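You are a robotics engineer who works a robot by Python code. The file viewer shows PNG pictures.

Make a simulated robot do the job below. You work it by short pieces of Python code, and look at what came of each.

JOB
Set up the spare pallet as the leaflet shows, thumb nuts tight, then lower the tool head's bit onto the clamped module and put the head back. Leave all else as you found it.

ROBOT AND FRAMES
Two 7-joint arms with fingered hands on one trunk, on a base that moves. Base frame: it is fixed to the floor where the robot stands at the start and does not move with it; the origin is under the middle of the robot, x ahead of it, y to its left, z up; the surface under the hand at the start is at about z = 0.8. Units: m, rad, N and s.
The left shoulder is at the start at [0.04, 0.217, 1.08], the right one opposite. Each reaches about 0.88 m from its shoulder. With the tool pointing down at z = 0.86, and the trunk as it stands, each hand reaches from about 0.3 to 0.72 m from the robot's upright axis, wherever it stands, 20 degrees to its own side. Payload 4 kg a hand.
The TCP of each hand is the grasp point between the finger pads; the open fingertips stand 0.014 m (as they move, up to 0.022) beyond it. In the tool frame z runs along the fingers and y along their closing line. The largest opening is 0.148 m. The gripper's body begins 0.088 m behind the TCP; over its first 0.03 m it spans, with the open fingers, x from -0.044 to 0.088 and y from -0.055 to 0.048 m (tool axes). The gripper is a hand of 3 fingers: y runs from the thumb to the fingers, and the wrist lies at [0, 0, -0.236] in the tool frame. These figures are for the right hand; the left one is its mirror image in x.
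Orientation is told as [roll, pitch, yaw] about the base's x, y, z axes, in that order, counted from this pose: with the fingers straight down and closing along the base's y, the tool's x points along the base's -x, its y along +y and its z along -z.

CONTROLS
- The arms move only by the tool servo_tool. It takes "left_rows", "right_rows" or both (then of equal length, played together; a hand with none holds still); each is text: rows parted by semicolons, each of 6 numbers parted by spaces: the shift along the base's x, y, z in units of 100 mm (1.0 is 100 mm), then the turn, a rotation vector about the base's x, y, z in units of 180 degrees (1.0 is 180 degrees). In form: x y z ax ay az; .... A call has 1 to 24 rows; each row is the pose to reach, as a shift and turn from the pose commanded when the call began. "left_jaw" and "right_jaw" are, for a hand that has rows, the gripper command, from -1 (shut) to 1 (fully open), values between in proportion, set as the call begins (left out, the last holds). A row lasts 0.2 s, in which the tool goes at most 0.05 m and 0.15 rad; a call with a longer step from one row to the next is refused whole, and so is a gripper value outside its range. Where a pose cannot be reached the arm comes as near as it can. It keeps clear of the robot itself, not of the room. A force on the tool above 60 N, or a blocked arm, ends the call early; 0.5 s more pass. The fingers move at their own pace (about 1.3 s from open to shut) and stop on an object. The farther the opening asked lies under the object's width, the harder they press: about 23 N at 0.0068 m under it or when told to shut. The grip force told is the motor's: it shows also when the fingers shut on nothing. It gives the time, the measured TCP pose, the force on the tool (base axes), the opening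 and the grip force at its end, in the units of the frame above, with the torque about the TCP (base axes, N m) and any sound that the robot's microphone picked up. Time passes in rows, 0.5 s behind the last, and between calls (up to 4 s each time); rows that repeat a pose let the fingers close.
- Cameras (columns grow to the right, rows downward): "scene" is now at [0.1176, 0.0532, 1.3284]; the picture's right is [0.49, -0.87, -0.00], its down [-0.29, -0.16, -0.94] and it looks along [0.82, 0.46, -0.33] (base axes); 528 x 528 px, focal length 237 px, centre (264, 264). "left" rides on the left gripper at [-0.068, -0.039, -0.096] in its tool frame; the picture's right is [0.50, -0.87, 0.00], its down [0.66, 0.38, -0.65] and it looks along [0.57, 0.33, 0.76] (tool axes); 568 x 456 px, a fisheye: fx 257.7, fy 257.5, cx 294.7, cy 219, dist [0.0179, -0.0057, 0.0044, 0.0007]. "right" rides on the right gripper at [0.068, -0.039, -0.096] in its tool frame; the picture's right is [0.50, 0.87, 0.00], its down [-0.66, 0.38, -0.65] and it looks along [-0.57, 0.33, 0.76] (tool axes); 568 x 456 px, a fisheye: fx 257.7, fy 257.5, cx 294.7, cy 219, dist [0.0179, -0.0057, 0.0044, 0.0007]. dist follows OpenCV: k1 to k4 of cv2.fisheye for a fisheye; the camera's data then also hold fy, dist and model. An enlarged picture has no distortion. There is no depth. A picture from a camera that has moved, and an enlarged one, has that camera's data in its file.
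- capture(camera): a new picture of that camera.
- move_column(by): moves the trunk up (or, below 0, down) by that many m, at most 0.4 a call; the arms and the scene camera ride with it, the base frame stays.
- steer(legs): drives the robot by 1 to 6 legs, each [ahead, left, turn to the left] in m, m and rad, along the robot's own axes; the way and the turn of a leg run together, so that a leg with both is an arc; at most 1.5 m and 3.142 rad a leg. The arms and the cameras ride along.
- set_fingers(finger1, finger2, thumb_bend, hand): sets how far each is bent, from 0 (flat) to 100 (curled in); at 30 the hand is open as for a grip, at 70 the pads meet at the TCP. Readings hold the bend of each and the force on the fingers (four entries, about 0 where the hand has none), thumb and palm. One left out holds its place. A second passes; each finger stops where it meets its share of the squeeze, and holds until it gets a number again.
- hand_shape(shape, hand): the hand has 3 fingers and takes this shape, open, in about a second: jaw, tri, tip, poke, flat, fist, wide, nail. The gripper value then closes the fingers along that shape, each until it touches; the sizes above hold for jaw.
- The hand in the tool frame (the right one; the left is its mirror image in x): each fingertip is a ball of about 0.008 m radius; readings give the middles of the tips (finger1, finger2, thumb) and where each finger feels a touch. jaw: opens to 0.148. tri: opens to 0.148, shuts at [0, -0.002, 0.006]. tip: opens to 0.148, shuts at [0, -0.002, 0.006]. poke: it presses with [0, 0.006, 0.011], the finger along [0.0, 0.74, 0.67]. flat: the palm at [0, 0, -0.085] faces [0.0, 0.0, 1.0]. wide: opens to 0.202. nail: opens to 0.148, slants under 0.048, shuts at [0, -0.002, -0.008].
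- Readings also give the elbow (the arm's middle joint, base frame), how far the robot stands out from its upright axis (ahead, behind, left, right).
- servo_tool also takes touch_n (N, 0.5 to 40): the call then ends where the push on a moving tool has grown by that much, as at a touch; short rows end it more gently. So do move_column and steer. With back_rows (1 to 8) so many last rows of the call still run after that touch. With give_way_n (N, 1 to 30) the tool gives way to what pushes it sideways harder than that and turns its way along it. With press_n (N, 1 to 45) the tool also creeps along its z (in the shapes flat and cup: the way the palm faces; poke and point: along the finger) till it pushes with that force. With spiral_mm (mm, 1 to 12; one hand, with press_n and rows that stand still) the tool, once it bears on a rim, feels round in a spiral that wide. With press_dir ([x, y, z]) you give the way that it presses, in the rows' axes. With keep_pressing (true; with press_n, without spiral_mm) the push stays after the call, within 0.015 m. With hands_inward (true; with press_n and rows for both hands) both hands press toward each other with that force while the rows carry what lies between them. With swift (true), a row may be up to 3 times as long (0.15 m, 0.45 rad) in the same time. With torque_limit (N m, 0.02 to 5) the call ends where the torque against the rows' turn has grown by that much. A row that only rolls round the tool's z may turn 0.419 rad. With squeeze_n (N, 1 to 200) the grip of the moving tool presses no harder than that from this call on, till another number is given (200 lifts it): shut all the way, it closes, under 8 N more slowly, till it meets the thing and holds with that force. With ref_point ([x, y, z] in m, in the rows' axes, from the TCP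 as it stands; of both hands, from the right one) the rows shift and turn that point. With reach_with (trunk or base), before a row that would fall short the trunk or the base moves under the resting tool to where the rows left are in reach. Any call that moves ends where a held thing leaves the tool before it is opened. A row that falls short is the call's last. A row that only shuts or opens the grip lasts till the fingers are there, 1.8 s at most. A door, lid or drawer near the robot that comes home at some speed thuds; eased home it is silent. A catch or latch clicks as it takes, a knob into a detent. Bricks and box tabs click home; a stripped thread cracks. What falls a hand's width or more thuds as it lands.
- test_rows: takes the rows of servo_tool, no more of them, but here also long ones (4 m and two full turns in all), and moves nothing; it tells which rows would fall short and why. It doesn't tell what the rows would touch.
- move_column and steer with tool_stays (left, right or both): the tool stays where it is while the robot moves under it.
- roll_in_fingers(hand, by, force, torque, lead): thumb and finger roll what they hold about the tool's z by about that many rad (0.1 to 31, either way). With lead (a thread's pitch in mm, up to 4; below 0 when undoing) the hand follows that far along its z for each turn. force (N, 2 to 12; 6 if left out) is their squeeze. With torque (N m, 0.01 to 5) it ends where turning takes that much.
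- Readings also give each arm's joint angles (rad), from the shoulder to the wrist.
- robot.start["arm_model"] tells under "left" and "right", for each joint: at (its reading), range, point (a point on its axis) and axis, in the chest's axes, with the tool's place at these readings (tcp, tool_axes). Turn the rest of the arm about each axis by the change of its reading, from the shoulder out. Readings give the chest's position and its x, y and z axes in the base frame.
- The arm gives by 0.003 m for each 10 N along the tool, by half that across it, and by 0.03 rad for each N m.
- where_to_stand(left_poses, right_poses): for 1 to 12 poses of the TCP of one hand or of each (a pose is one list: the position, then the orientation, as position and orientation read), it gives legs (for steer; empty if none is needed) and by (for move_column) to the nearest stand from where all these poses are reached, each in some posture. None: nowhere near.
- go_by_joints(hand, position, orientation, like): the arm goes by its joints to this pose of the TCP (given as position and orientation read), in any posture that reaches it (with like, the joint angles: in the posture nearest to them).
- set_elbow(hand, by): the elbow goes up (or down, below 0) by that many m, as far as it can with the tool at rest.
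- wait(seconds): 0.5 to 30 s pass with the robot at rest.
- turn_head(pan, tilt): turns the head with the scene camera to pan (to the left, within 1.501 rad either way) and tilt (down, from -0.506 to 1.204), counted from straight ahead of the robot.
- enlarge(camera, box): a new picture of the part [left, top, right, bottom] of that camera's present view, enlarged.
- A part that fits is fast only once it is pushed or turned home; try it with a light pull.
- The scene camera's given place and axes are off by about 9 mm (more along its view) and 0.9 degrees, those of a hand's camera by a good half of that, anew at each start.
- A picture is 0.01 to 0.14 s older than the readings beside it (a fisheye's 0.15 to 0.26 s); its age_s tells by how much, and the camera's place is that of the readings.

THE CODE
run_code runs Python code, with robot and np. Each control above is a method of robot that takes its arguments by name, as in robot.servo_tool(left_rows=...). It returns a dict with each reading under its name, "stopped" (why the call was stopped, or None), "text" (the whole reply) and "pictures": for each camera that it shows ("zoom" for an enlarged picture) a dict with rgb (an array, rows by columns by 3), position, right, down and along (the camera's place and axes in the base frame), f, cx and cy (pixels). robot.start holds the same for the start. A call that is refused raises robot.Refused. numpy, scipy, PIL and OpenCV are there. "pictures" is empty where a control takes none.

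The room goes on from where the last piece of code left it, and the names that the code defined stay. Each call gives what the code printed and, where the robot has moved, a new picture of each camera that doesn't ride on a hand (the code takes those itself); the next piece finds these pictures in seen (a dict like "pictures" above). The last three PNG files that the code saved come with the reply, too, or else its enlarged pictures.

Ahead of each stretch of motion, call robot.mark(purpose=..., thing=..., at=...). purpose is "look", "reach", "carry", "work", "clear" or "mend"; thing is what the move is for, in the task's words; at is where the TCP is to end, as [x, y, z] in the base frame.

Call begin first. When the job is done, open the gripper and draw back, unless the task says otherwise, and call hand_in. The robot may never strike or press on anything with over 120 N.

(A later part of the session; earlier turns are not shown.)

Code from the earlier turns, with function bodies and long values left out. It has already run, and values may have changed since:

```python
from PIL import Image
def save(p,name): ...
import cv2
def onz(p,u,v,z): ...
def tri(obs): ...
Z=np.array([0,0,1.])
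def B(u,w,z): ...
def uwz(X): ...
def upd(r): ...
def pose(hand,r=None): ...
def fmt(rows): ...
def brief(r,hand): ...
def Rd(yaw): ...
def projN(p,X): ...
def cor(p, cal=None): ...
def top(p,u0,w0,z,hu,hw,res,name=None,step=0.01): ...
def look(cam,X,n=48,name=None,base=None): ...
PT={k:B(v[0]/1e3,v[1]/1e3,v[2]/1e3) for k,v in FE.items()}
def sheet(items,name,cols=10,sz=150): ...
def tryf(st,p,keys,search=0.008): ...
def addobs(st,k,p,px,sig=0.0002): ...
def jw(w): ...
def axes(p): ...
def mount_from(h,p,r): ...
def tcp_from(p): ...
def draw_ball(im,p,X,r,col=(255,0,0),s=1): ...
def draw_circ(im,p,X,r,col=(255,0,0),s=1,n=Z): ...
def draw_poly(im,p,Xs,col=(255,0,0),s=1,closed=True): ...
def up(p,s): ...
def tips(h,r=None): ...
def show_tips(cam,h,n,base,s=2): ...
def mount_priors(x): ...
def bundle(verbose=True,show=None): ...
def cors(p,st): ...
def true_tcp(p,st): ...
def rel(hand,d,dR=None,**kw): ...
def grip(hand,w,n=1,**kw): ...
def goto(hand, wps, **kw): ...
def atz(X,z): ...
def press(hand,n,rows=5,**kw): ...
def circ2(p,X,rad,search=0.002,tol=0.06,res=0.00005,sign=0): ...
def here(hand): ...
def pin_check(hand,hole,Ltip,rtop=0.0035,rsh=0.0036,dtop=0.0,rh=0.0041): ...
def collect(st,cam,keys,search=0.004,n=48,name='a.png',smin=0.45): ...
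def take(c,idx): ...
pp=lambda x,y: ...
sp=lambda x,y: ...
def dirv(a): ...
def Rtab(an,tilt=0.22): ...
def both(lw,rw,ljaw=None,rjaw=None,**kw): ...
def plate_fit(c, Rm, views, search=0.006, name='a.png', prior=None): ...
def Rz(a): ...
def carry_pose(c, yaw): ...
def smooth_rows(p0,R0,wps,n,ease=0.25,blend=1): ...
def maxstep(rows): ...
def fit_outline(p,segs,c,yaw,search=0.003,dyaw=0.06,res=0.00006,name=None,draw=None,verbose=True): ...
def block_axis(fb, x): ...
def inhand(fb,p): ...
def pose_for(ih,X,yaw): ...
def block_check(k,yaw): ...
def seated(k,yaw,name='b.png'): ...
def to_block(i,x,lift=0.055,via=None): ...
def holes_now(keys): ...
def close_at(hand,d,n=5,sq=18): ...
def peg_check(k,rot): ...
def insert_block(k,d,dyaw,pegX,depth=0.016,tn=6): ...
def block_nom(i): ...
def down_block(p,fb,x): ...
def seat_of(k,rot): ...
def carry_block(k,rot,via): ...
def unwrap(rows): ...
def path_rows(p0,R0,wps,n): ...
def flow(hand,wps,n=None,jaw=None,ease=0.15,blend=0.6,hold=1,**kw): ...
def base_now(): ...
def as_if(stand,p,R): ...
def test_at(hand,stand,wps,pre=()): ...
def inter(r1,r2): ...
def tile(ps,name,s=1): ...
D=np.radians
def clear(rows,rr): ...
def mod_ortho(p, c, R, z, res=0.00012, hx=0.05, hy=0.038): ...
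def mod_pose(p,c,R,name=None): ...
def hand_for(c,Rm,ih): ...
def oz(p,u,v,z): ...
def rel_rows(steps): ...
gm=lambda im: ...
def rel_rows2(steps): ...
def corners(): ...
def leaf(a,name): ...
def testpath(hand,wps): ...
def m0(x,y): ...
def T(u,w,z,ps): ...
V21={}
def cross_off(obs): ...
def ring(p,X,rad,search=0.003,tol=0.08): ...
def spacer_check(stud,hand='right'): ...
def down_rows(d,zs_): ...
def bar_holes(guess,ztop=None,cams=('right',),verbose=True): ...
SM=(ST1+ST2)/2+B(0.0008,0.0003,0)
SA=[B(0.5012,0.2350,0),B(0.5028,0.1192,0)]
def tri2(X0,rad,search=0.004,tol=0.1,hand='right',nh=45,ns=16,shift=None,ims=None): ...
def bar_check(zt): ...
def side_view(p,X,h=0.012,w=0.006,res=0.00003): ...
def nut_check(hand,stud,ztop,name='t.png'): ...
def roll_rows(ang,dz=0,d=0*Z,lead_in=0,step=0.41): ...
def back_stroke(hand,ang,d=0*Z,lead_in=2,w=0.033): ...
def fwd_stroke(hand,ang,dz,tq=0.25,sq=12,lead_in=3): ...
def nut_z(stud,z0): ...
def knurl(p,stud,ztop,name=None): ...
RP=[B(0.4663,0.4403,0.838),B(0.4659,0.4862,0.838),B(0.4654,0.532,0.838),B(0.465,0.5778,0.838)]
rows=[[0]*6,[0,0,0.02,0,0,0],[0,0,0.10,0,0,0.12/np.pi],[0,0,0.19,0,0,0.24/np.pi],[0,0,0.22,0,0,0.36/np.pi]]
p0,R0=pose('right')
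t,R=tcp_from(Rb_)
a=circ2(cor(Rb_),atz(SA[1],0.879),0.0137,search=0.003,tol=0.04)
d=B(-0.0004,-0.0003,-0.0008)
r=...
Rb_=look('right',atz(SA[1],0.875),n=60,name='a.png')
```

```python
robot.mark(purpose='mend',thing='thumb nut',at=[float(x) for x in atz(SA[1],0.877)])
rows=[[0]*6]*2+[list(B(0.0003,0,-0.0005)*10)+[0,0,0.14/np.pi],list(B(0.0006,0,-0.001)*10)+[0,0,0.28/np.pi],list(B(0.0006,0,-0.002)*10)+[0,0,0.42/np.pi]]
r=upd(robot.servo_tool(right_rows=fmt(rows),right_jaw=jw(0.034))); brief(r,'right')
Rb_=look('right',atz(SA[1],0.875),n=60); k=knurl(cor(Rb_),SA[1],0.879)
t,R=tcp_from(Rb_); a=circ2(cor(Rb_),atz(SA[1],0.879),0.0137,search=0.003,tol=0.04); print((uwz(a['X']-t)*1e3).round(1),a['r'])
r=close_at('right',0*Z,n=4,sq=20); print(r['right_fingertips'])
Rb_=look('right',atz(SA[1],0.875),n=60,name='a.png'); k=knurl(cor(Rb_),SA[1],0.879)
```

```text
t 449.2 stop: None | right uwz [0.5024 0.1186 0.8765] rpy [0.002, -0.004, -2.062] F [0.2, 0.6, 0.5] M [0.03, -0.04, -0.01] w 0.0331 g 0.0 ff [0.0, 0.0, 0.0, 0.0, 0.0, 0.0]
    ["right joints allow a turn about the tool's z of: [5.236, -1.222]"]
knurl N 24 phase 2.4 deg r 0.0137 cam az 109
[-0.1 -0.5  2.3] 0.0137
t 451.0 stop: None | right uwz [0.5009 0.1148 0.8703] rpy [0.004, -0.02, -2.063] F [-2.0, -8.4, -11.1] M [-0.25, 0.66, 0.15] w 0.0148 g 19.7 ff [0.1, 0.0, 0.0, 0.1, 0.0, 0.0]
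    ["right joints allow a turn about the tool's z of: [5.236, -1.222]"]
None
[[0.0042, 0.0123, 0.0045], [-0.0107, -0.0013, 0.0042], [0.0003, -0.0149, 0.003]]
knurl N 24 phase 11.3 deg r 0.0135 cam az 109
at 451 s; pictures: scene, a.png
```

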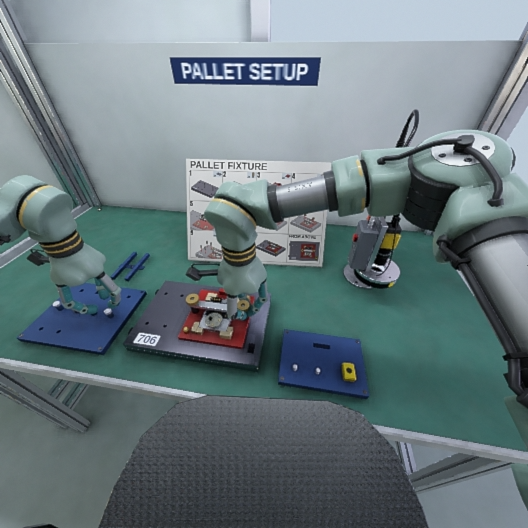

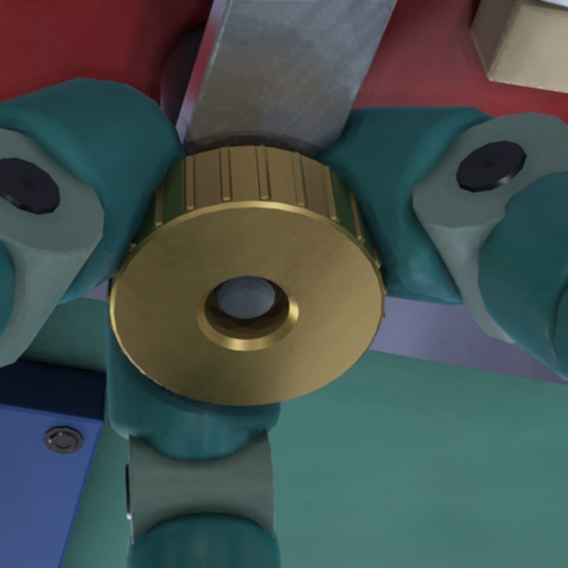

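```python
r=grip('right',0.036)
Rb_=look('right',atz(SA[1],0.875),n=60,name='a.png'); k=knurl(cor(Rb_),SA[1],0.879)
t,R=tcp_from(Rb_); a=circ2(cor(Rb_),atz(SA[1],0.879),0.0137,search=0.003,tol=0.04); print((uwz(a['X']-t)*1e3).round(1),a['r'])
z2,ps=nut_z(SA[1],0.879); zs=look('scene',SM,n=44,name='b.png')
```

```text
t 453.9 stop: None | right uwz [0.5008 0.1114 0.8762] rpy [0.003, -0.008, -2.06] F [0.2, -0.3, -0.3] M [0.02, -0.01, 0.01] w 0.0355 g 0.0 ff [0.8, 0.0, 0.1, 0.0, 0.0, 0.1]
    ["right joints allow a turn about the tool's z of: [5.236, -1.222]"]
   tips [[0.0248, 0.0133, 0.0055], [-0.0221, 0.0119, 0.0058], [0.0004, -0.0266, 0.006]]
knurl N 24 phase 7.7 deg r 0.0137 cam az 112
[1.5 6.7 2.7] 0.0137
   nut top z 880.1 (fit 0.65)
at 454 s; pictures: scene, a.png, b.png
```

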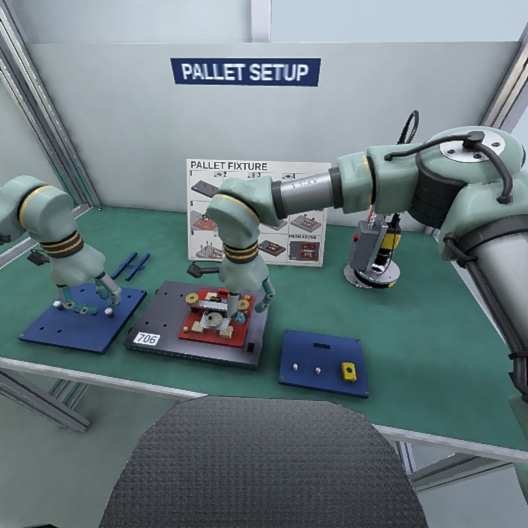

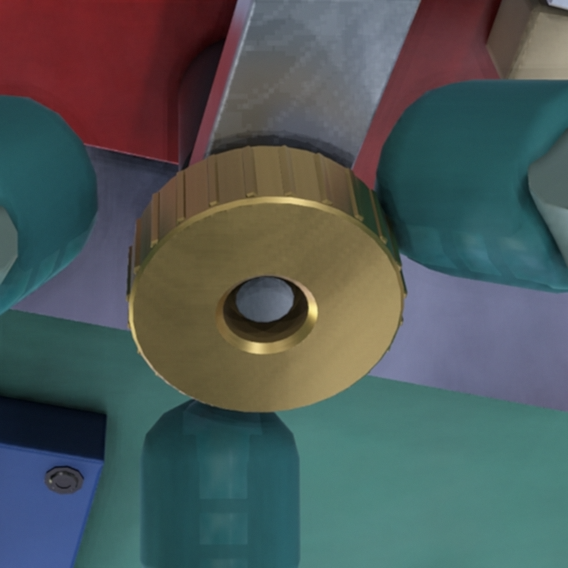

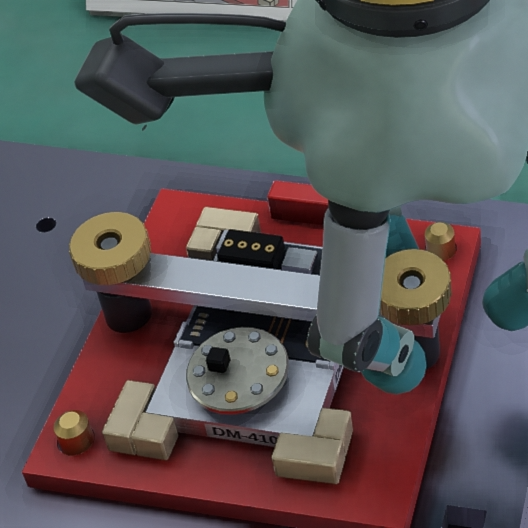

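```python
d=(a['X']-t)*[1,1,0]+0.0027*Z
r=upd(robot.servo_tool(right_rows=fmt([list(d*0.5*10)+[0,0,0.05/np.pi]]+[list(d*0.97*10)+[0,0,0.1/np.pi]]*2),right_jaw=jw(0.033))); brief(r,'right')
Rb_=look('right',atz(SA[1],0.875),n=60); k=knurl(cor(Rb_),SA[1],0.879)
t,R=tcp_from(Rb_); a=circ2(cor(Rb_),atz(SA[1],0.879),0.0137,search=0.003,tol=0.04); print((uwz(a['X']-t)*1e3).round(1),a['r'])
r=close_at('right',(a['X']-t)*[0.5,0.5,0],n=4,sq=14); print(r['right_fingertips'])
Rb_=look('right',atz(SA[1],0.875),n=60,name='a.png'); k=knurl(cor(Rb_),SA[1],0.879)
```

```text
t 455.2 stop: None | right uwz [0.5032 0.1235 0.8799] rpy [-0.002, -0.005, -1.959] F [-0.6, 0.0, -1.3] M [0.01, 0.01, 0.0] w 0.0341 g 0.1 ff [0.0, 0.1, 0.0, 0.1, 0.0, 0.1]
    ["right joints allow a turn about the tool's z of: [5.411, -1.047]"]
knurl N 25 phase 7.2 deg r 0.0139 cam az 113
[ 0.1 -6.5 -1.4] 0.013882666666666668
t 456.6 stop: None | right uwz [0.5031 0.1208 0.8801] rpy [-0.003, -0.007, -1.959] F [-0.5, -2.7, 6.2] M [-0.08, 0.0, 0.0] w 0.0227 g 8.6 ff [0.0, 0.0, 0.0, 0.0, 0.1, 0.0]
    ["right joints allow a turn about the tool's z of: [5.411, -1.047]"]
None
[[0.0157, 0.0089, 0.0049], [-0.0163, 0.01, 0.0053], [0.0001, -0.0202, 0.0052]]
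knurl N 23 phase 6.6 deg r 0.0139 cam az 114
at 457 s; pictures: scene, a.png
```

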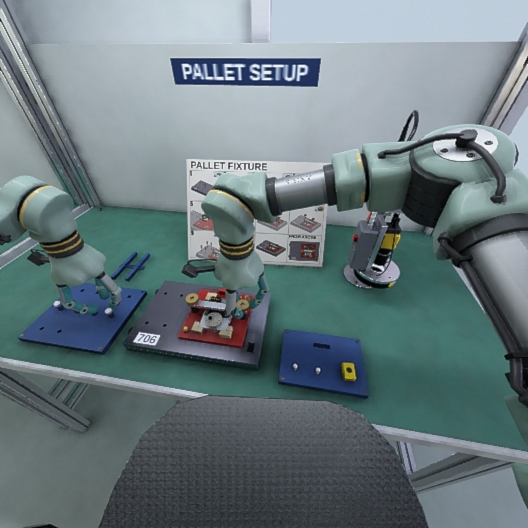

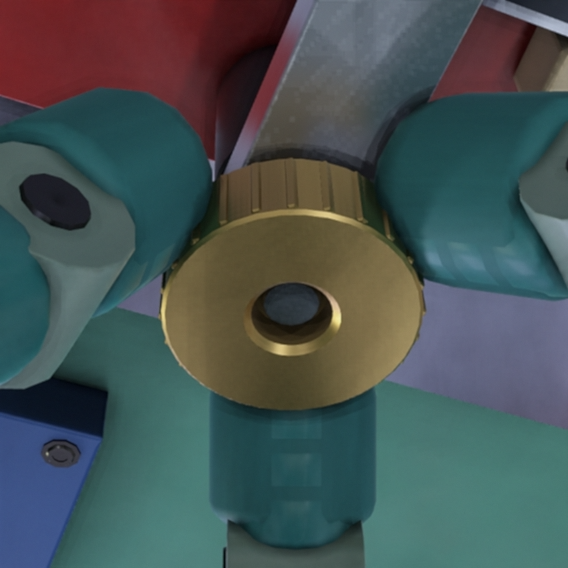

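```python
r=upd(robot.servo_tool(right_rows=fmt([[0,-0.0,0.0,0,0,0]]*2))); brief(r,'right'); print(r['right_fingertips'],r.get('right_touch'),r.get('right_mean force'))
Rb_=look('right',atz(SA[1],0.875),n=60,name='a.png'); k=knurl(cor(Rb_),SA[1],0.879)
```

```text
t 457.6 stop: None | right uwz [0.504  0.1208 0.8817] rpy [-0.002, -0.006, -1.96] F [1.4, -0.7, 1.6] M [0.05, -0.09, -0.04] w 0.023 g 13.7 ff [8.8, 9.2, 0.0, 0.0, 8.4, 0.1]
    ["right joints allow a turn about the tool's z of: [5.411, -1.047]"]
[[0.0123, 0.0079, 0.0037], [-0.0132, 0.0105, 0.0042], [-0.0002, -0.0169, 0.0045]] [[0.0101, 0.0072, 0.0035], [-0.0114, 0.0075, 0.0044], [-0.0002, -0.0154, 0.0048]] [1.59, -1.38, 6.67]
knurl N 23 phase 13.7 deg r 0.014 cam az 114
at 458 s; pictures: scene, a.png
```

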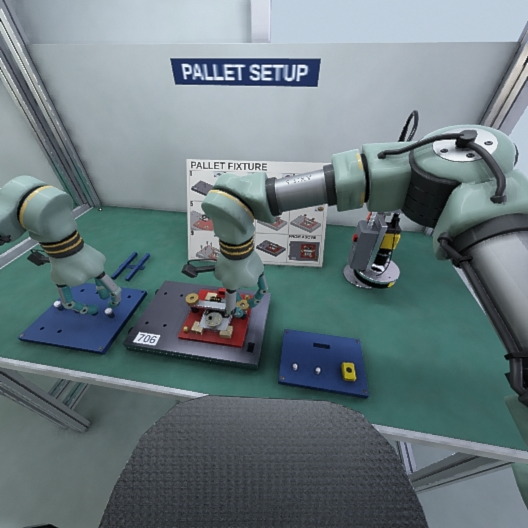

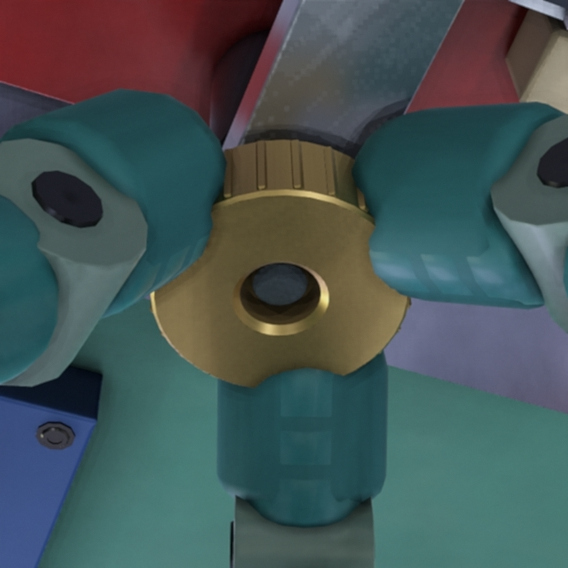

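```python
robot.mark(purpose='work',thing='thumb nut',at=[float(x) for x in atz(SA[1],0.88)])
for i in range(5):
    r=upd(robot.servo_tool(right_rows=fmt([[0,0,0,0,0,-a/np.pi] for a in (0.07,0.14)])))
    print(r['clock'],'z',r['right_position'][2],'M',r['right_moment'],'F',r['right_force'],r['right_finger forces'],r['right_orientation'][2],r['right_gripper_width'],r['right_fingertips'])
    Rb_=look('right',atz(SA[1],0.875),n=60); k=knurl(cor(Rb_),SA[1],0.879)
    if r['right_moment'][2]>0.28 or r['right_gripper_width']<0.016: break
save(Rb_,'a.png')
```

```text
458.7 z 0.8819 M [0.03, 0.04, 0.01] F [0.8, -1.0, 4.2] [0.0, 0.1, 0.0, 0.0, 0.0, 0.1] -2.096 0.0227 [[0.0123, 0.0079, 0.0037], [-0.0132, 0.0105, 0.0042], [-0.0002, -0.0169, 0.0045]]
knurl N 23 phase 7.8 deg r 0.014 cam az 106
459.7 z 0.8781 M [0.03, -0.03, -0.03] F [1.5, 0.7, 1.8] [10.4, 11.3, 0.0, 0.0, 11.0, 0.0] -2.237 0.021 [[0.0128, 0.0072, 0.0041], [-0.012, 0.01, 0.0051], [0.0002, -0.0167, 0.0052]]
knurl N 22 phase 0.4 deg r 0.0137 cam az 98
460.6 z 0.8782 M [-0.01, -0.03, 0.1] F [0.3, -0.7, -2.3] [12.8, 10.7, 0.0, 0.0, 11.5, 0.0] -2.373 0.0203 [[0.0128, 0.0066, 0.0042], [-0.0112, 0.0111, 0.0042], [0.0002, -0.0167, 0.0052]]
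knurl N 24 phase 14.1 deg r 0.0137 cam az 90
461.6 z 0.8802 M [0.0, 0.41, 0.15] F [-3.9, -5.0, 19.3] [0.1, 0.0, 0.0, 0.0, 0.0, 0.0] -2.521 0.0207 [[0.0137, 0.0075, 0.006], [-0.0115, 0.0097, 0.0051], [0.0002, -0.0167, 0.0052]]
knurl N 23 phase 0.9 deg r 0.0139 cam az 82
462.6 z 0.882 M [0.01, -0.04, 0.01] F [0.5, -1.8, 0.0] [7.3, 7.0, 0.0, 0.1, 6.6, 0.1] -2.66 0.0206 [[0.0137, 0.0075, 0.006], [-0.0133, 0.0098, 0.0048], [0.0002, -0.0167, 0.0052]]
knurl N 24 phase 9.1 deg r 0.014 cam az 74
at 463 s; pictures: scene, a.png
```

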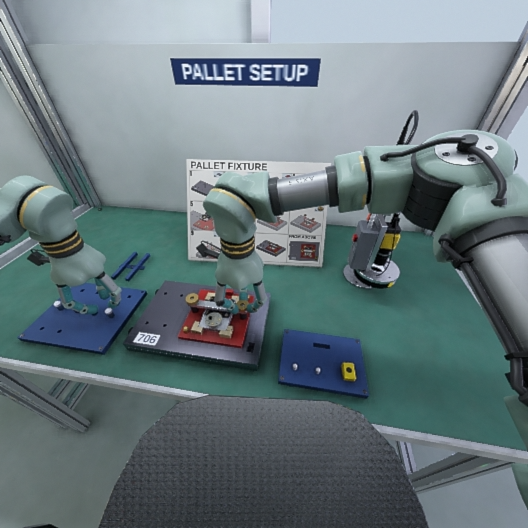

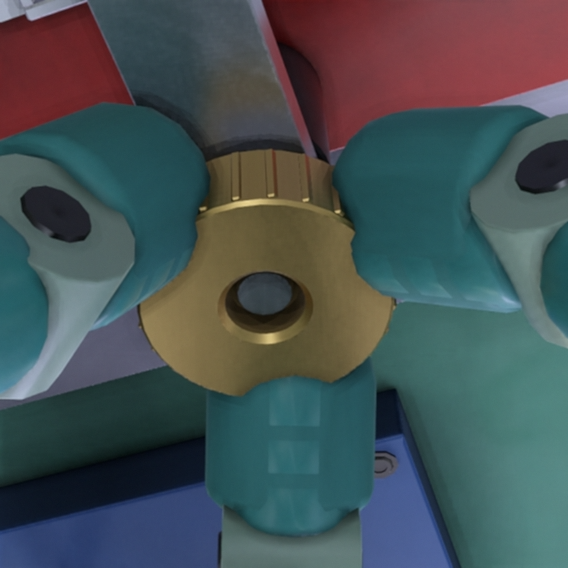

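```python
print(r['text'])
for s in SA: nut_z(s,0.879)
a=look('left',atz(SA[1],0.868),n=20); b=look('scene',atz(SA[1],0.868),n=16); c=look('scene',atz(SA[0],0.868),n=16)
Image.fromarray(np.hstack([cv2.resize(x['rgb'],(528,528)) for x in (a,b,c)])).save('t.png')
```

```text
clock: 462.6
left_position: [0.554, 0.3281, 0.869]
left_orientation: [0.005, 0.006, 1.88]
left_force: [0.1, 1.0, -0.8]
left_moment: [0.03, 0.02, 0.02]
left_gripper_width: 0.027
left_grip_force: 0.0
left_shape: tip
left_bend: [63.0, 63.0, 63.0]
left_finger forces: [0.1, 0.1, 0.0, 0.0, 0.0, 0.0]
left_fingertips: [[-0.0185, 0.0095, 0.0061], [0.0179, 0.0105, 0.0056], [0.0005, -0.0206, 0.006]]
left_joint angles: [1.754, 1.159, -1.693, 1.857, -2.115, 1.939, 0.469]
left_elbow: [0.3328, 0.5059, 1.0978]
right_position: [0.5172, 0.006, 0.882]
right_orientation: [-0.006, -0.003, -2.66]
right_force: [0.5, -1.8, 0.0]
right_moment: [0.01, -0.04, 0.01]
right_gripper_width: 0.0206
right_grip_force: 10.6
right_shape: tip
right_bend: [67.0, 66.0, 64.0]
right_finger forces: [7.3, 7.0, 0.0, 0.1, 6.6, 0.1]
right_fingertips: [[0.0137, 0.0075, 0.006], [-0.0133, 0.0098, 0.0048], [0.0002, -0.0167, 0.0052]]
right_touch: [[0.0103, 0.0063, 0.0053], [-0.0106, 0.0093, 0.0049], [-0.0001, -0.0145, 0.0052]]
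right_joint angles: [1.89, 0.061, -1.826, 1.635, -1.721, 1.578, -1.119]
right_elbow: [0.4414, -0.2575, 1.179]
right joints allow a turn about the tool's z of: [4.712, -1.745]
trunk travel left (down, up): [-0.24, 0.265]
robot x, y, heading: [0.0704, -0.0148, -0.096]
stands out: [0.51, 0.276, 0.611, 0.279]
chest position: [0.0753, -0.0115, 1.0686]
chest axes: [[0.9955, -0.0943, -0.0037], [0.0943, 0.9955, -0.0015], [0.0038, 0.0012, 1.0]]
head pan, tilt: [0.051, 0.702]
   nut top z 880.8 (fit 0.85)
   nut top z 879.8 (fit 0.50)
at 463 s; pictures: t.png
```

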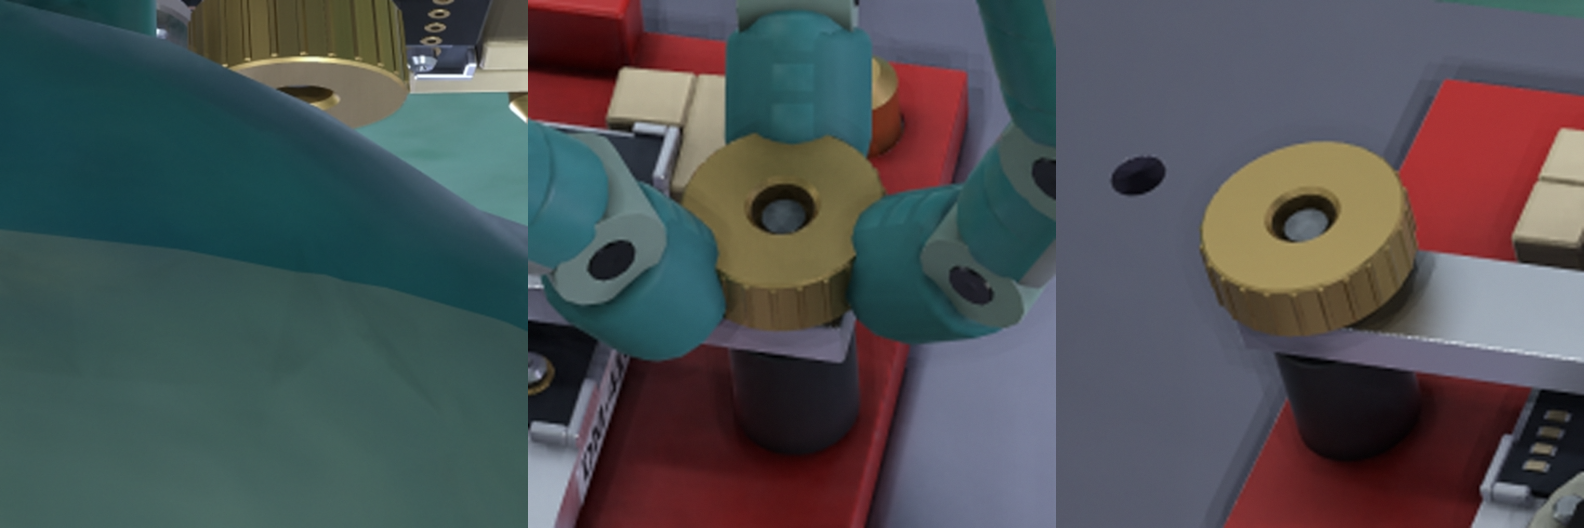

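```python
robot.mark(purpose='mend',thing='thumb nut',at=[float(x) for x in atz(SA[1],0.883)])
r=upd(robot.servo_tool(right_rows=fmt([[0,0,0.02,0,0,0],[0,0,0.038,0,0,0],[0,0,0.038,0,0,0]]),right_jaw=jw(0.034))); brief(r,'right')
Rb_=look('right',atz(SA[1],0.875),n=60,name='a.png'); k=knurl(cor(Rb_),SA[1],0.879)
t,R=tcp_from(Rb_); a=circ2(cor(Rb_),atz(SA[1],0.8795),0.0137,search=0.006,tol=0.04); print((uwz(a['X']-t)*1e3).round(1),a['r'],uwz(t))
```

```text
t 463.8 stop: None | right uwz [0.5036 0.1196 0.8817] rpy [-0.005, -0.006, -2.657] F [-0.1, -0.2, 0.9] M [0.0, -0.01, -0.01] w 0.0341 g 0.1 ff [0.0, 0.0, 0.0, 0.0, 0.0, 0.0]
    ["right joints allow a turn about the tool's z of: [4.712, -1.745]"]
knurl N 23 phase 5.6 deg r 0.0139 cam az 74
[-1.5 -2.  -3.8] 0.013882666666666668 [0.5034 0.1216 0.8833]
at 464 s; pictures: scene, a.png
```

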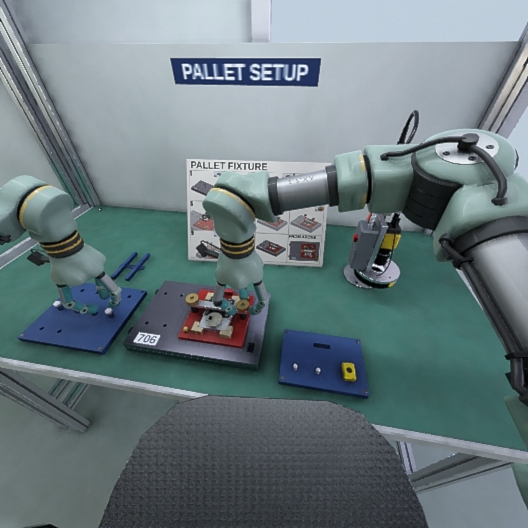

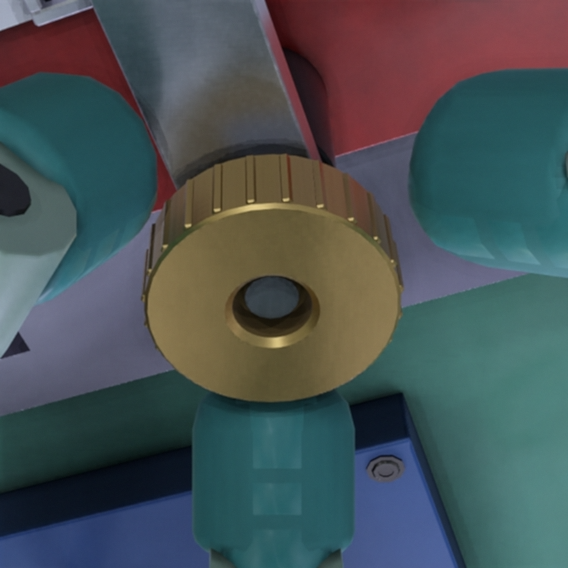

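```python
robot.mark(purpose='work',thing='thumb nut',at=[float(x) for x in atz(SA[1],0.8825)])
r=close_at('right',B(-0.001,-0.0009,0.0003),n=6,sq=12); print(r['right_fingertips'])
k=knurl(cor(look('right',atz(SA[1],0.875),n=60)),SA[1],0.879)
r=upd(robot.servo_tool(right_rows=fmt([[0,0,0,0,0,-a/np.pi] for a in np.arange(0.15,1.6,0.15)]),torque_limit=0.25)); brief(r,'right'); print(r['right_fingertips'],r.get('right_touch'))
Rb_=look('right',atz(SA[1],0.875),n=60,name='a.png'); k=knurl(cor(Rb_),SA[1],0.879)
```

```text
t 465.1 stop: None | right uwz [0.5022 0.1199 0.8834] rpy [-0.006, -0.007, -2.66] F [-0.2, 0.8, 0.3] M [0.0, 0.0, -0.02] w 0.0237 g 8.8 ff [6.6, 8.4, 0.0, 0.0, 8.1, 0.0]
    ["right joints allow a turn about the tool's z of: [4.712, -1.745]"]
[[0.0112, 0.007, 0.0052], [-0.0111, 0.0066, 0.0057], [-0.0008, -0.0143, 0.0064]]
[[0.0172, 0.01, 0.0047], [-0.0162, 0.0104, 0.0056], [0.0002, -0.0195, 0.0067]]
knurl N 23 phase 5.5 deg r 0.0137 cam az 74
t 467.0 stop: stopped in row 5 (right hand): the torque grew by the amount asked; the commanded pose is now the measured one | right uwz [0.5028 0.1197 0.8829] rpy [-0.003, -0.007, 3.057] F [0.0, 0.5, 0.6] M [0.02, 0.02, 0.31] w 0.0241 g 11.7 ff [9.8, 14.6, 0.0, 0.0, 13.1, 0.1]
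    ["right joints allow a turn about the tool's z of: [3.665, -2.443]", 'stopped in row 5 (right hand): the torque grew by the amount asked; the commanded pose is now the measured one']
[[0.0169, 0.0073, 0.0049], [-0.013, 0.0131, 0.0048], [-0.0002, -0.0192, 0.0053]] [[0.0128, 0.0046, 0.0037], [-0.0093, 0.0102, 0.0047], [0.0015, -0.0143, 0.0057]]
knurl N 25 phase 7.4 deg r 0.014 cam az 42
at 467 s; pictures: scene, a.png
```

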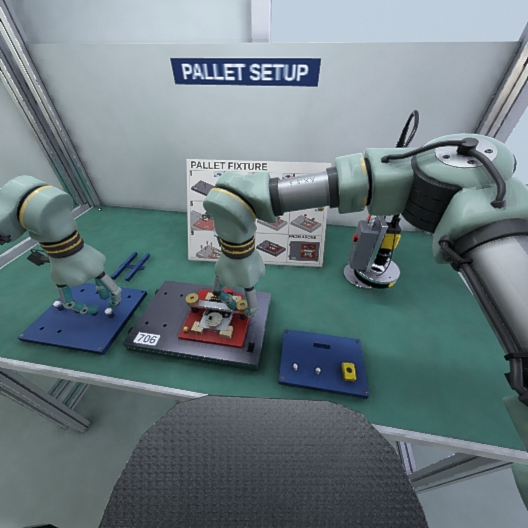

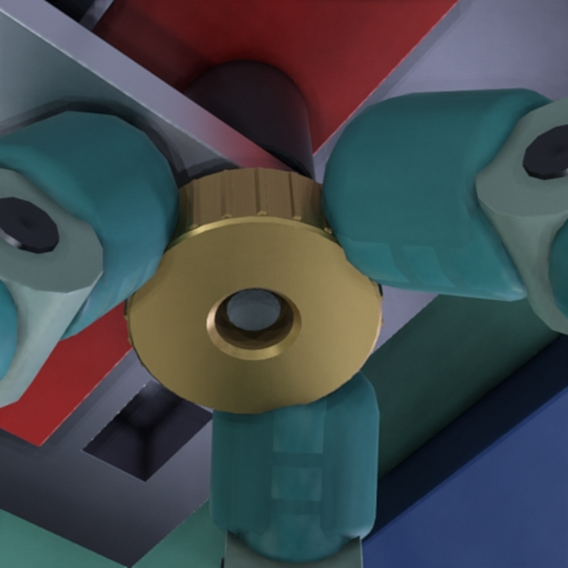

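```python
robot.mark(purpose='clear',thing='thumb nut',at=[float(x) for x in atz(SA[1],0.91)])
r=grip('right',0.036)
Rb_=look('right',atz(SA[1],0.875),n=60); k=knurl(cor(Rb_),SA[1],0.879)
a=top(cor(V21['Spocket']),0.445,0.098,0.8264,0.035,0.035,0.0001,step=0.005)
pk=look('right',B(0.44,0.093,0.8264),n=50); b=top(cor(pk),0.445,0.098,0.8264,0.035,0.035,0.0001,step=0.005)
Image.fromarray(np.hstack([a,b])).save('t.png')
zt=look('scene',B(0.423,-0.111,0.82),n=18); a=top(cor(zt),0.425,-0.112,0.8125,0.028,0.028,0.0001,step=0.005); b=top(cor(V21['Rrtray']),0.425,-0.112,0.8125,0.028,0.028,0.0001,step=0.005)
Image.fromarray(np.hstack([a,b,cv2.resize(zt['rgb'],(560,560))])).save('a.png')
```

```text
t 469.2 stop: None | right uwz [0.5022 0.1208 0.8831] rpy [-0.003, -0.008, 3.05] F [0.1, 0.2, 0.3] M [-0.04, 0.0, -0.02] w 0.0357 g 0.0 ff [0.0, 0.0, 0.1, 0.0, 0.1, 0.0]
    ["right joints allow a turn about the tool's z of: [3.665, -2.443]"]
   tips [[0.0218, 0.0126, 0.0058], [-0.0225, 0.013, 0.0065], [-0.0005, -0.0259, 0.0053]]
knurl N 25 phase 10.4 deg r 0.0139 cam az 42
at 469 s; pictures: scene, t.png, a.png
```

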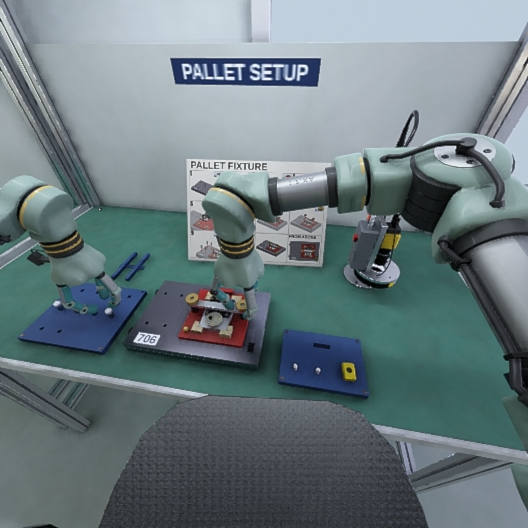

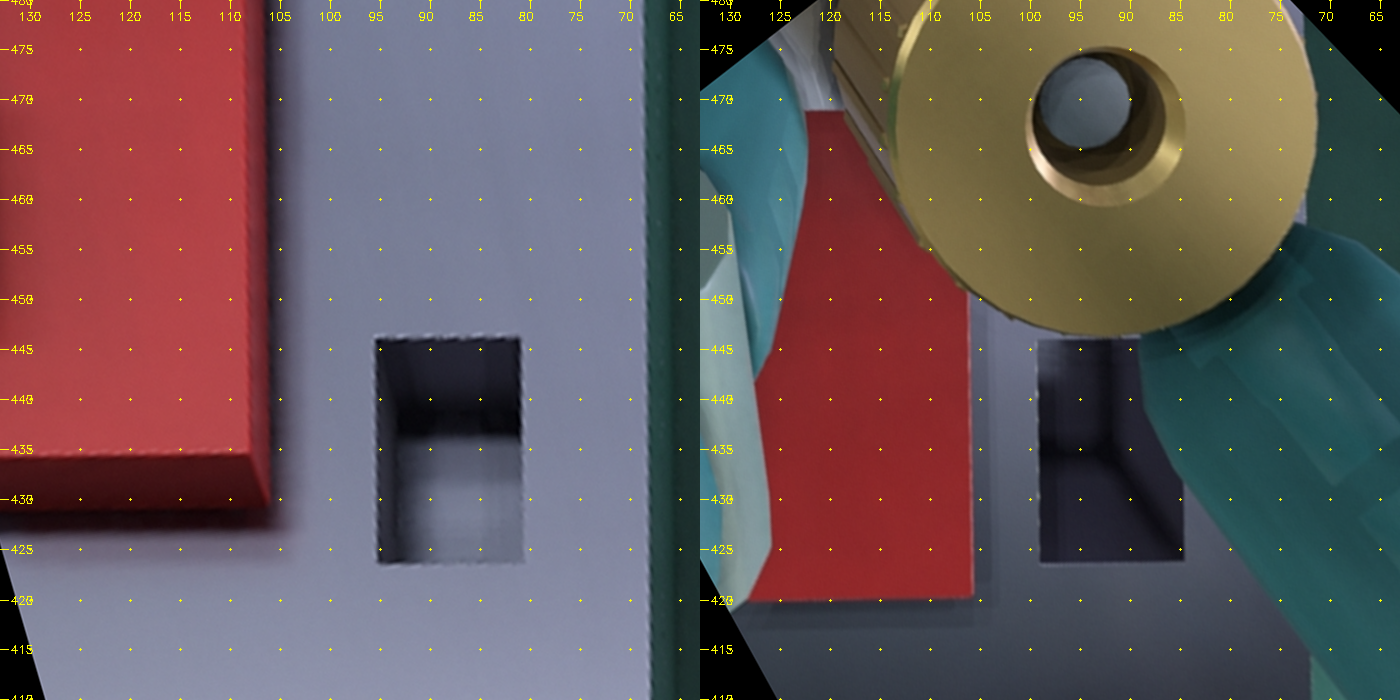

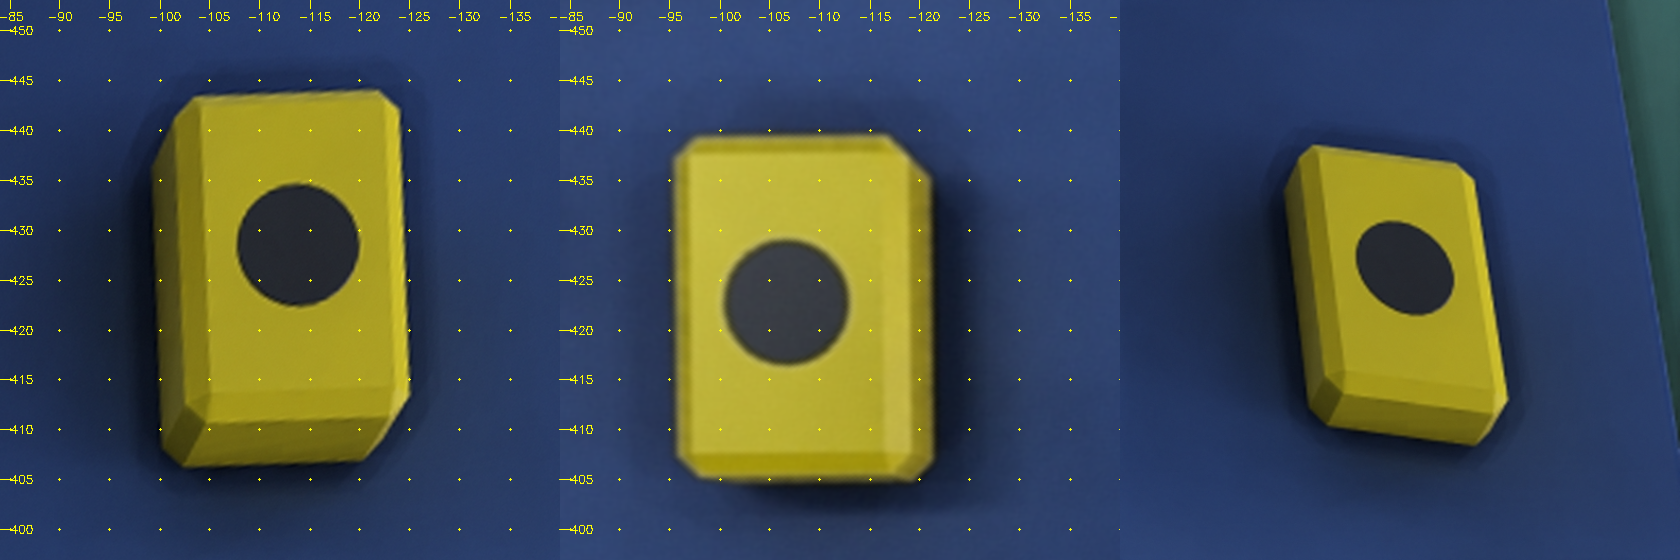

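```python
Lp=cor(look('left',RP[0],n=60)); t,R=tcp_from(Lp); a=circ2(Lp,atz(RP[0],0.8345),0.007,search=0.004,tol=0.1); print('pin',(uwz(a['X'])*1e3).round(1),a['r'],a['s'],'tcp',(uwz(t)*1e3).round(1))
b=circ2(Lp,atz(RP[0],0.8125),0.006,search=0.004,tol=0.05); print('base',(uwz(b['X'])*1e3).round(1),b['r'],b['s'])
TG=B(0.4222,-0.1103,0.8254); yT=0.03; axT=TG+Rz(yT)@np.array([-0.0058,-0.0031,0])
pr,Rr=here('right'); pl_,Rl=here('left')
wr=[(pr+0.03*Z,None,0.018),(atz(axT,0.905)+B(0.02,0.06,0),Rd(D(210))),(atz(axT,0.862),Rd(D(215)+yT),0.025)]
wl=[(atz(RP[0],0.852),Rd(D(120)),0.01),(atz(RP[0],0.835),None,0.006)]
n=9; rr=smooth_rows(pr,Rr,wr,n,0.15,0.4); rl=smooth_rows(pl_,Rl,wl,n,0.15,0.4); print(maxstep(rr),maxstep(rl))
robot.mark(purpose='reach',thing='rest pin',at=[float(x) for x in atz(RP[0],0.835)])
r=upd(robot.servo_tool(left_rows=fmt(rl),right_rows=fmt(rr),right_jaw=jw(0.054))); brief(r,'left'); brief(r,'right')
Lp=cor(look('left',RP[0],n=60,name='a.png')); t,R=tcp_from(Lp); a=circ2(Lp,atz(RP[0],0.8345),0.007,search=0.004,tol=0.1); print('pin',(uwz(a['X'])*1e3).round(1),a['r'],a['s'],'tcp',(uwz(t)*1e3).round(1))
zs=look('scene',SM,n=44,name='b.png')
```

```text
pin [466.9 441.5 834.5] 0.007 0.9447308778762817 tcp [474.6 442.4 874.4]
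base [467.6 441.8 812.5] 0.006 0.42856645584106445
(np.float64(0.048085569985498136), np.float64(0.1004661284962314)) (np.float64(0.005609042263374983), np.float64(0.00337197010230255))
t 471.4 stop: None | left uwz [0.4663 0.4397 0.8363] rpy [0.003, -0.003, 1.871] F [-0.2, -1.0, -0.4] M [0.01, -0.01, -0.01] w 0.027 g 0.0 ff [0.0, 0.0, 0.0, 0.0, 0.0, 0.0]
    ["left joints allow a turn about the tool's z of: [3.665, -2.618]", "right joints allow a turn about the tool's z of: [4.538, -2.094]"]
t 471.4 stop: None | right uwz [ 0.4173 -0.1131  0.8626] rpy [-0.002, 0.004, -2.723] F [-0.2, -0.2, 0.1] M [-0.02, 0.0, 0.02] w 0.0536 g 0.1 ff [0.0, 0.1, 0.1, 0.1, 0.0, 0.0]
    ["left joints allow a turn about the tool's z of: [3.665, -2.618]", "right joints allow a turn about the tool's z of: [4.538, -2.094]"]
pin [466.7 441.9 834.5] 0.006766666666666666 0.9432538747787476 tcp [472.5 440.3 841.2]
at 471 s; pictures: scene, a.png, b.png
```

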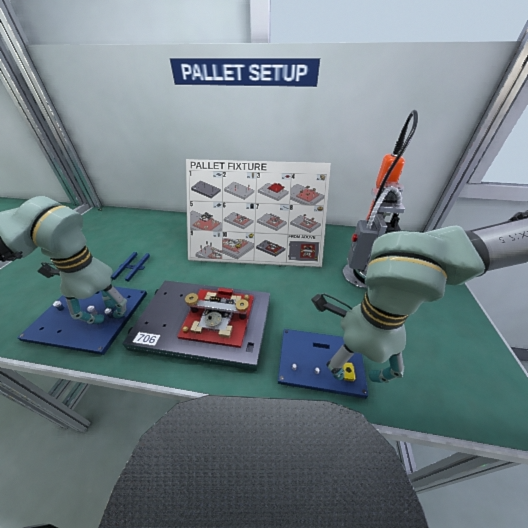

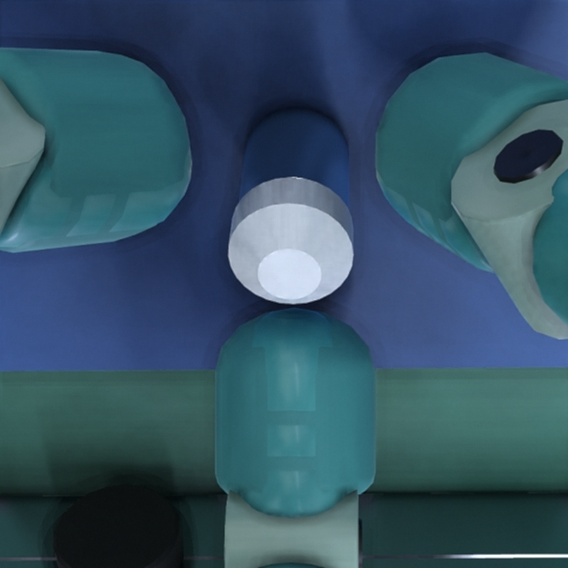

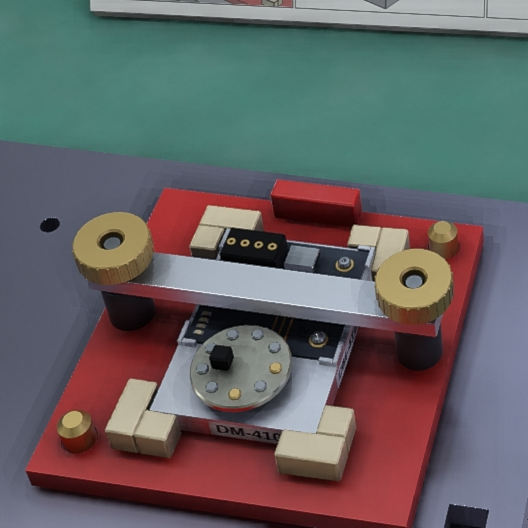

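```python
HA={}
q=cor(look('scene',B(0.5,0.314,0.8264),n=36))
for k in ['A','Bh','C','D']:
    f_=circ2(q,atz(PT[k],0.8264),0.0041,search=0.003,tol=0.1); HA[k]=f_['X']; print(k,(uwz(f_['X'])*1e3).round(1),round(f_['r'],4),round(f_['s'],2))
r=close_at('left',B(0.0003,0,-0.001),n=5,sq=18); print(r['left_fingertips'])
if 0.005<r['left_gripper_width']<0.016 and r['left_grip_force']>4:
    p0,R0=here('left')
    robot.mark(purpose='carry',thing='rest pin',at=[float(x) for x in atz(HA['A'],0.849)])
    r=flow('left',[(p0+0.018*Z,None,0.012),(p0+0.045*Z+B(0.005,-0.008,0),None,0.025),(atz(HA['A'],0.883)+B(-0.006,0.008,0),Rd(D(120)),0.035),(atz(HA['A'],0.868),None,0.012)],hold=2,blend=0.4); print(r['left_fingertips'])
    Lp=look('left',atz(HA['A'],0.845),n=70,name='a.png'); zs=look('scene',atz(HA['A'],0.845),n=20,name='b.png')
```

```text
A [546.  338.  826.4] 0.0038 0.92
Bh [546.6 294.2 826.4] 0.004 0.91
C [454.3 336.9 826.4] 0.0041 0.93
D [454.9 293.  826.4] 0.004 0.91
t 473.0 stop: None | left uwz [0.4673 0.4405 0.8345] rpy [0.002, -0.003, 1.871] F [2.1, -0.3, 0.6] M [0.02, -0.06, 0.02] w 0.0097 g 12.2 ff [14.8, 14.5, 0.0, 0.0, 16.1, 0.1]
    ["left joints allow a turn about the tool's z of: [3.665, -2.618]"]
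[[-0.0058, 0.004, 0.0038], [0.0051, 0.0038, 0.0037], [0.0, -0.0054, 0.005]]
[[-0.0116, 0.0055, 0.0045], [0.0098, 0.0062, 0.0054], [-0.0003, -0.0091, 0.0051]]
t 475.5 stop: None | left uwz [0.5448 0.3384 0.8672] rpy [-0.002, -0.001, 1.872] F [0.0, -0.8, -1.0] M [-0.03, 0.04, 0.02] w 0.0102 g 12.5 ff [11.6, 11.6, 0.0, 0.1, 11.7, 0.0]
    ["left joints allow a turn about the tool's z of: [3.665, -2.793]"]
   rows 8 cam-tcp [545.2 338.  867.3] aim [546. 338. 868.]
[[-0.0116, 0.0055, 0.0045], [0.01, 0.0046, 0.0051], [0.0009, -0.0106, 0.0044]]
at 476 s; pictures: scene, a.png, b.png
```

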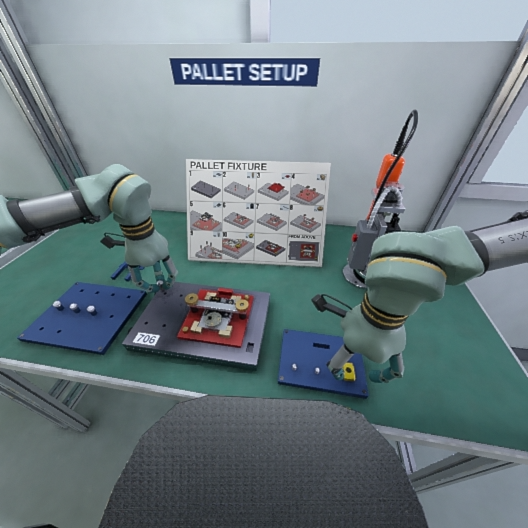

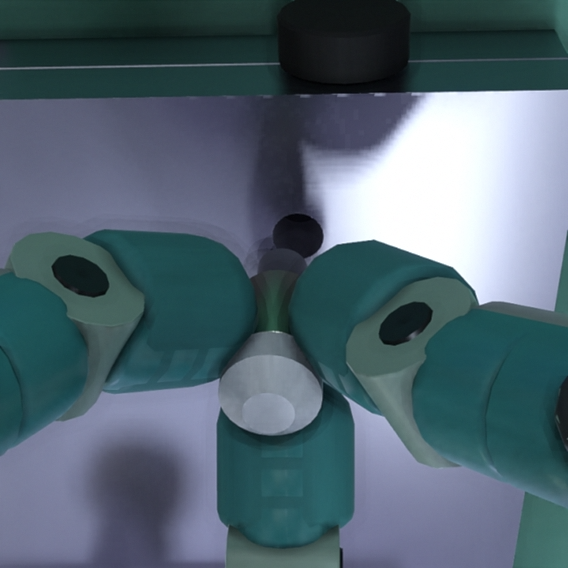

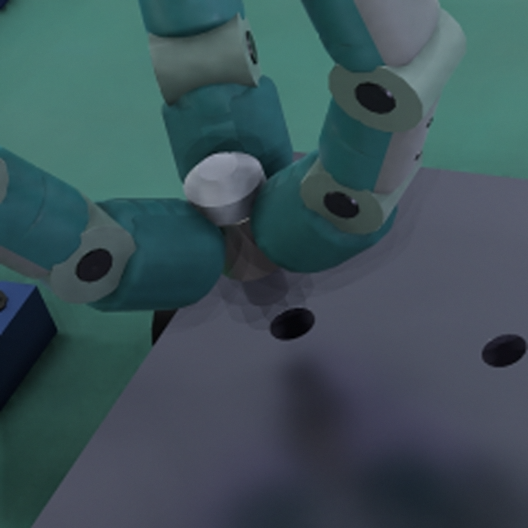

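```python
def enh(im):
    lab=cv2.cvtColor(im,cv2.COLOR_RGB2LAB); lab[...,0]=cv2.createCLAHE(4,(3,3)).apply(lab[...,0]); return cv2.cvtColor(lab,cv2.COLOR_LAB2RGB)
Lp=look('left',atz(HA['A'],0.848),n=40); zs=look('scene',atz(HA['A'],0.848),n=11)
Image.fromarray(np.hstack([enh(cv2.resize(Lp['rgb'],(700,700))),enh(cv2.resize(zs['rgb'],(700,700)))])).save('t.png'); print(Lp['rgb'].shape,zs['rgb'].shape)
```

```text
(568, 568, 3) (528, 528, 3)
at 476 s; pictures: t.png
```

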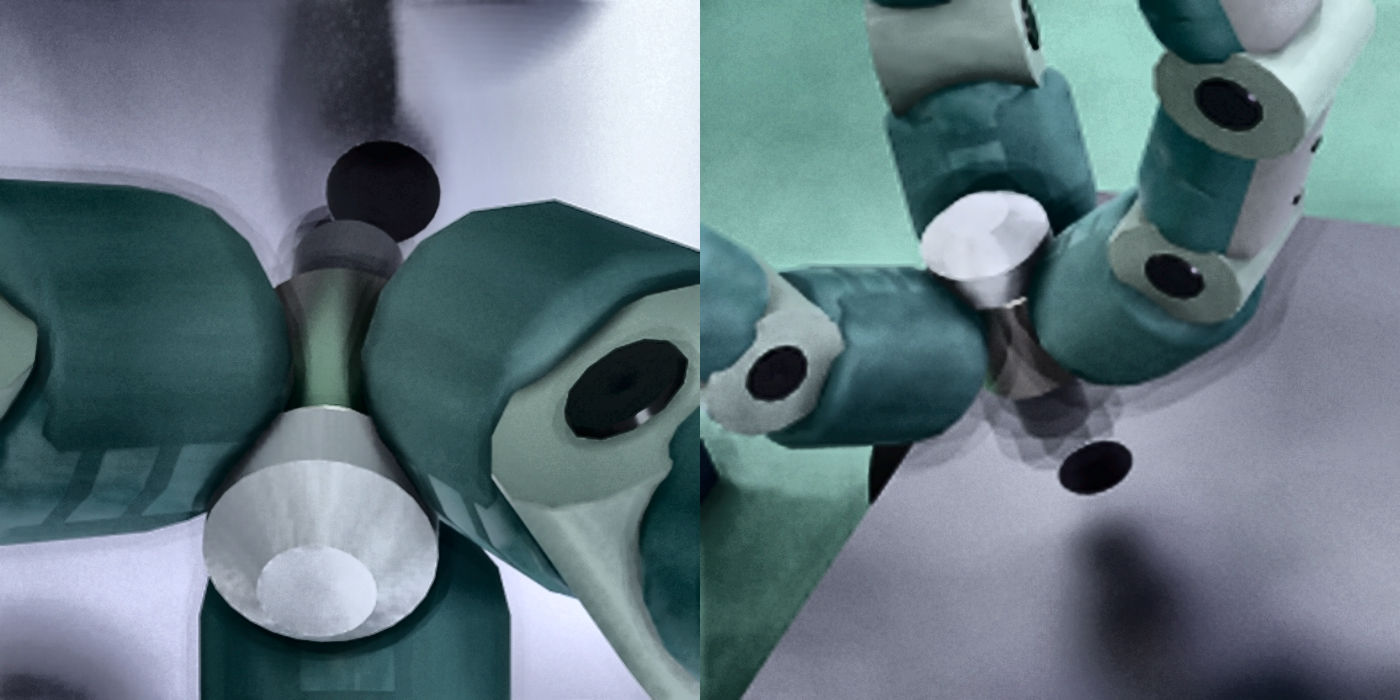

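```python
ph,ps=cor(Lp),cor(zs); sh_,ss_=568/700,528/700
def P2(p,s,u,v,z): return onz(p,u*s,v*s,z)
hh,hs=P2(ph,sh_,383,191,0.8264),P2(ps,ss_,395,467,0.8264); print(uwz(hh),uwz(hs))
dt=cross_off([(ph,P2(ph,sh_,316,591,0.8705),hh),(ps,P2(ps,ss_,280,219,0.8705),hs)])
db=cross_off([(ph,P2(ph,sh_,347,266,0.836),hh),(ps,P2(ps,ss_,353,413,0.836),hs)])
ph2=dict(ph); ph2['position']=ph['position']+(hs-hh)
Xt,e1=tri([(ph2,316*sh_,591*sh_),(ps,280*ss_,219*ss_)]); Xb,e2=tri([(ph2,347*sh_,266*sh_),(ps,353*ss_,413*ss_)]); print((uwz(Xt)*1e3).round(1),e1,(uwz(Xb)*1e3).round(1),e2,(uwz(hs)*1e3).round(1))
```

```text
[0.5473 0.3384 0.8264] [0.5461 0.3381 0.8264]
across [ 2.96 -1.51] shift u,w [3.01 0.64] cond 2.4
across [ 2.32 -2.08] shift u,w [ 2.27 -0.77] cond 2.4
[543.2 337.5 872.1] [0.0, 0.0] [543.9 338.9 838.3] [0.0, 0.0] [546.1 338.1 826.4]
at 476 s; pictures: none, as the robot has not moved
```

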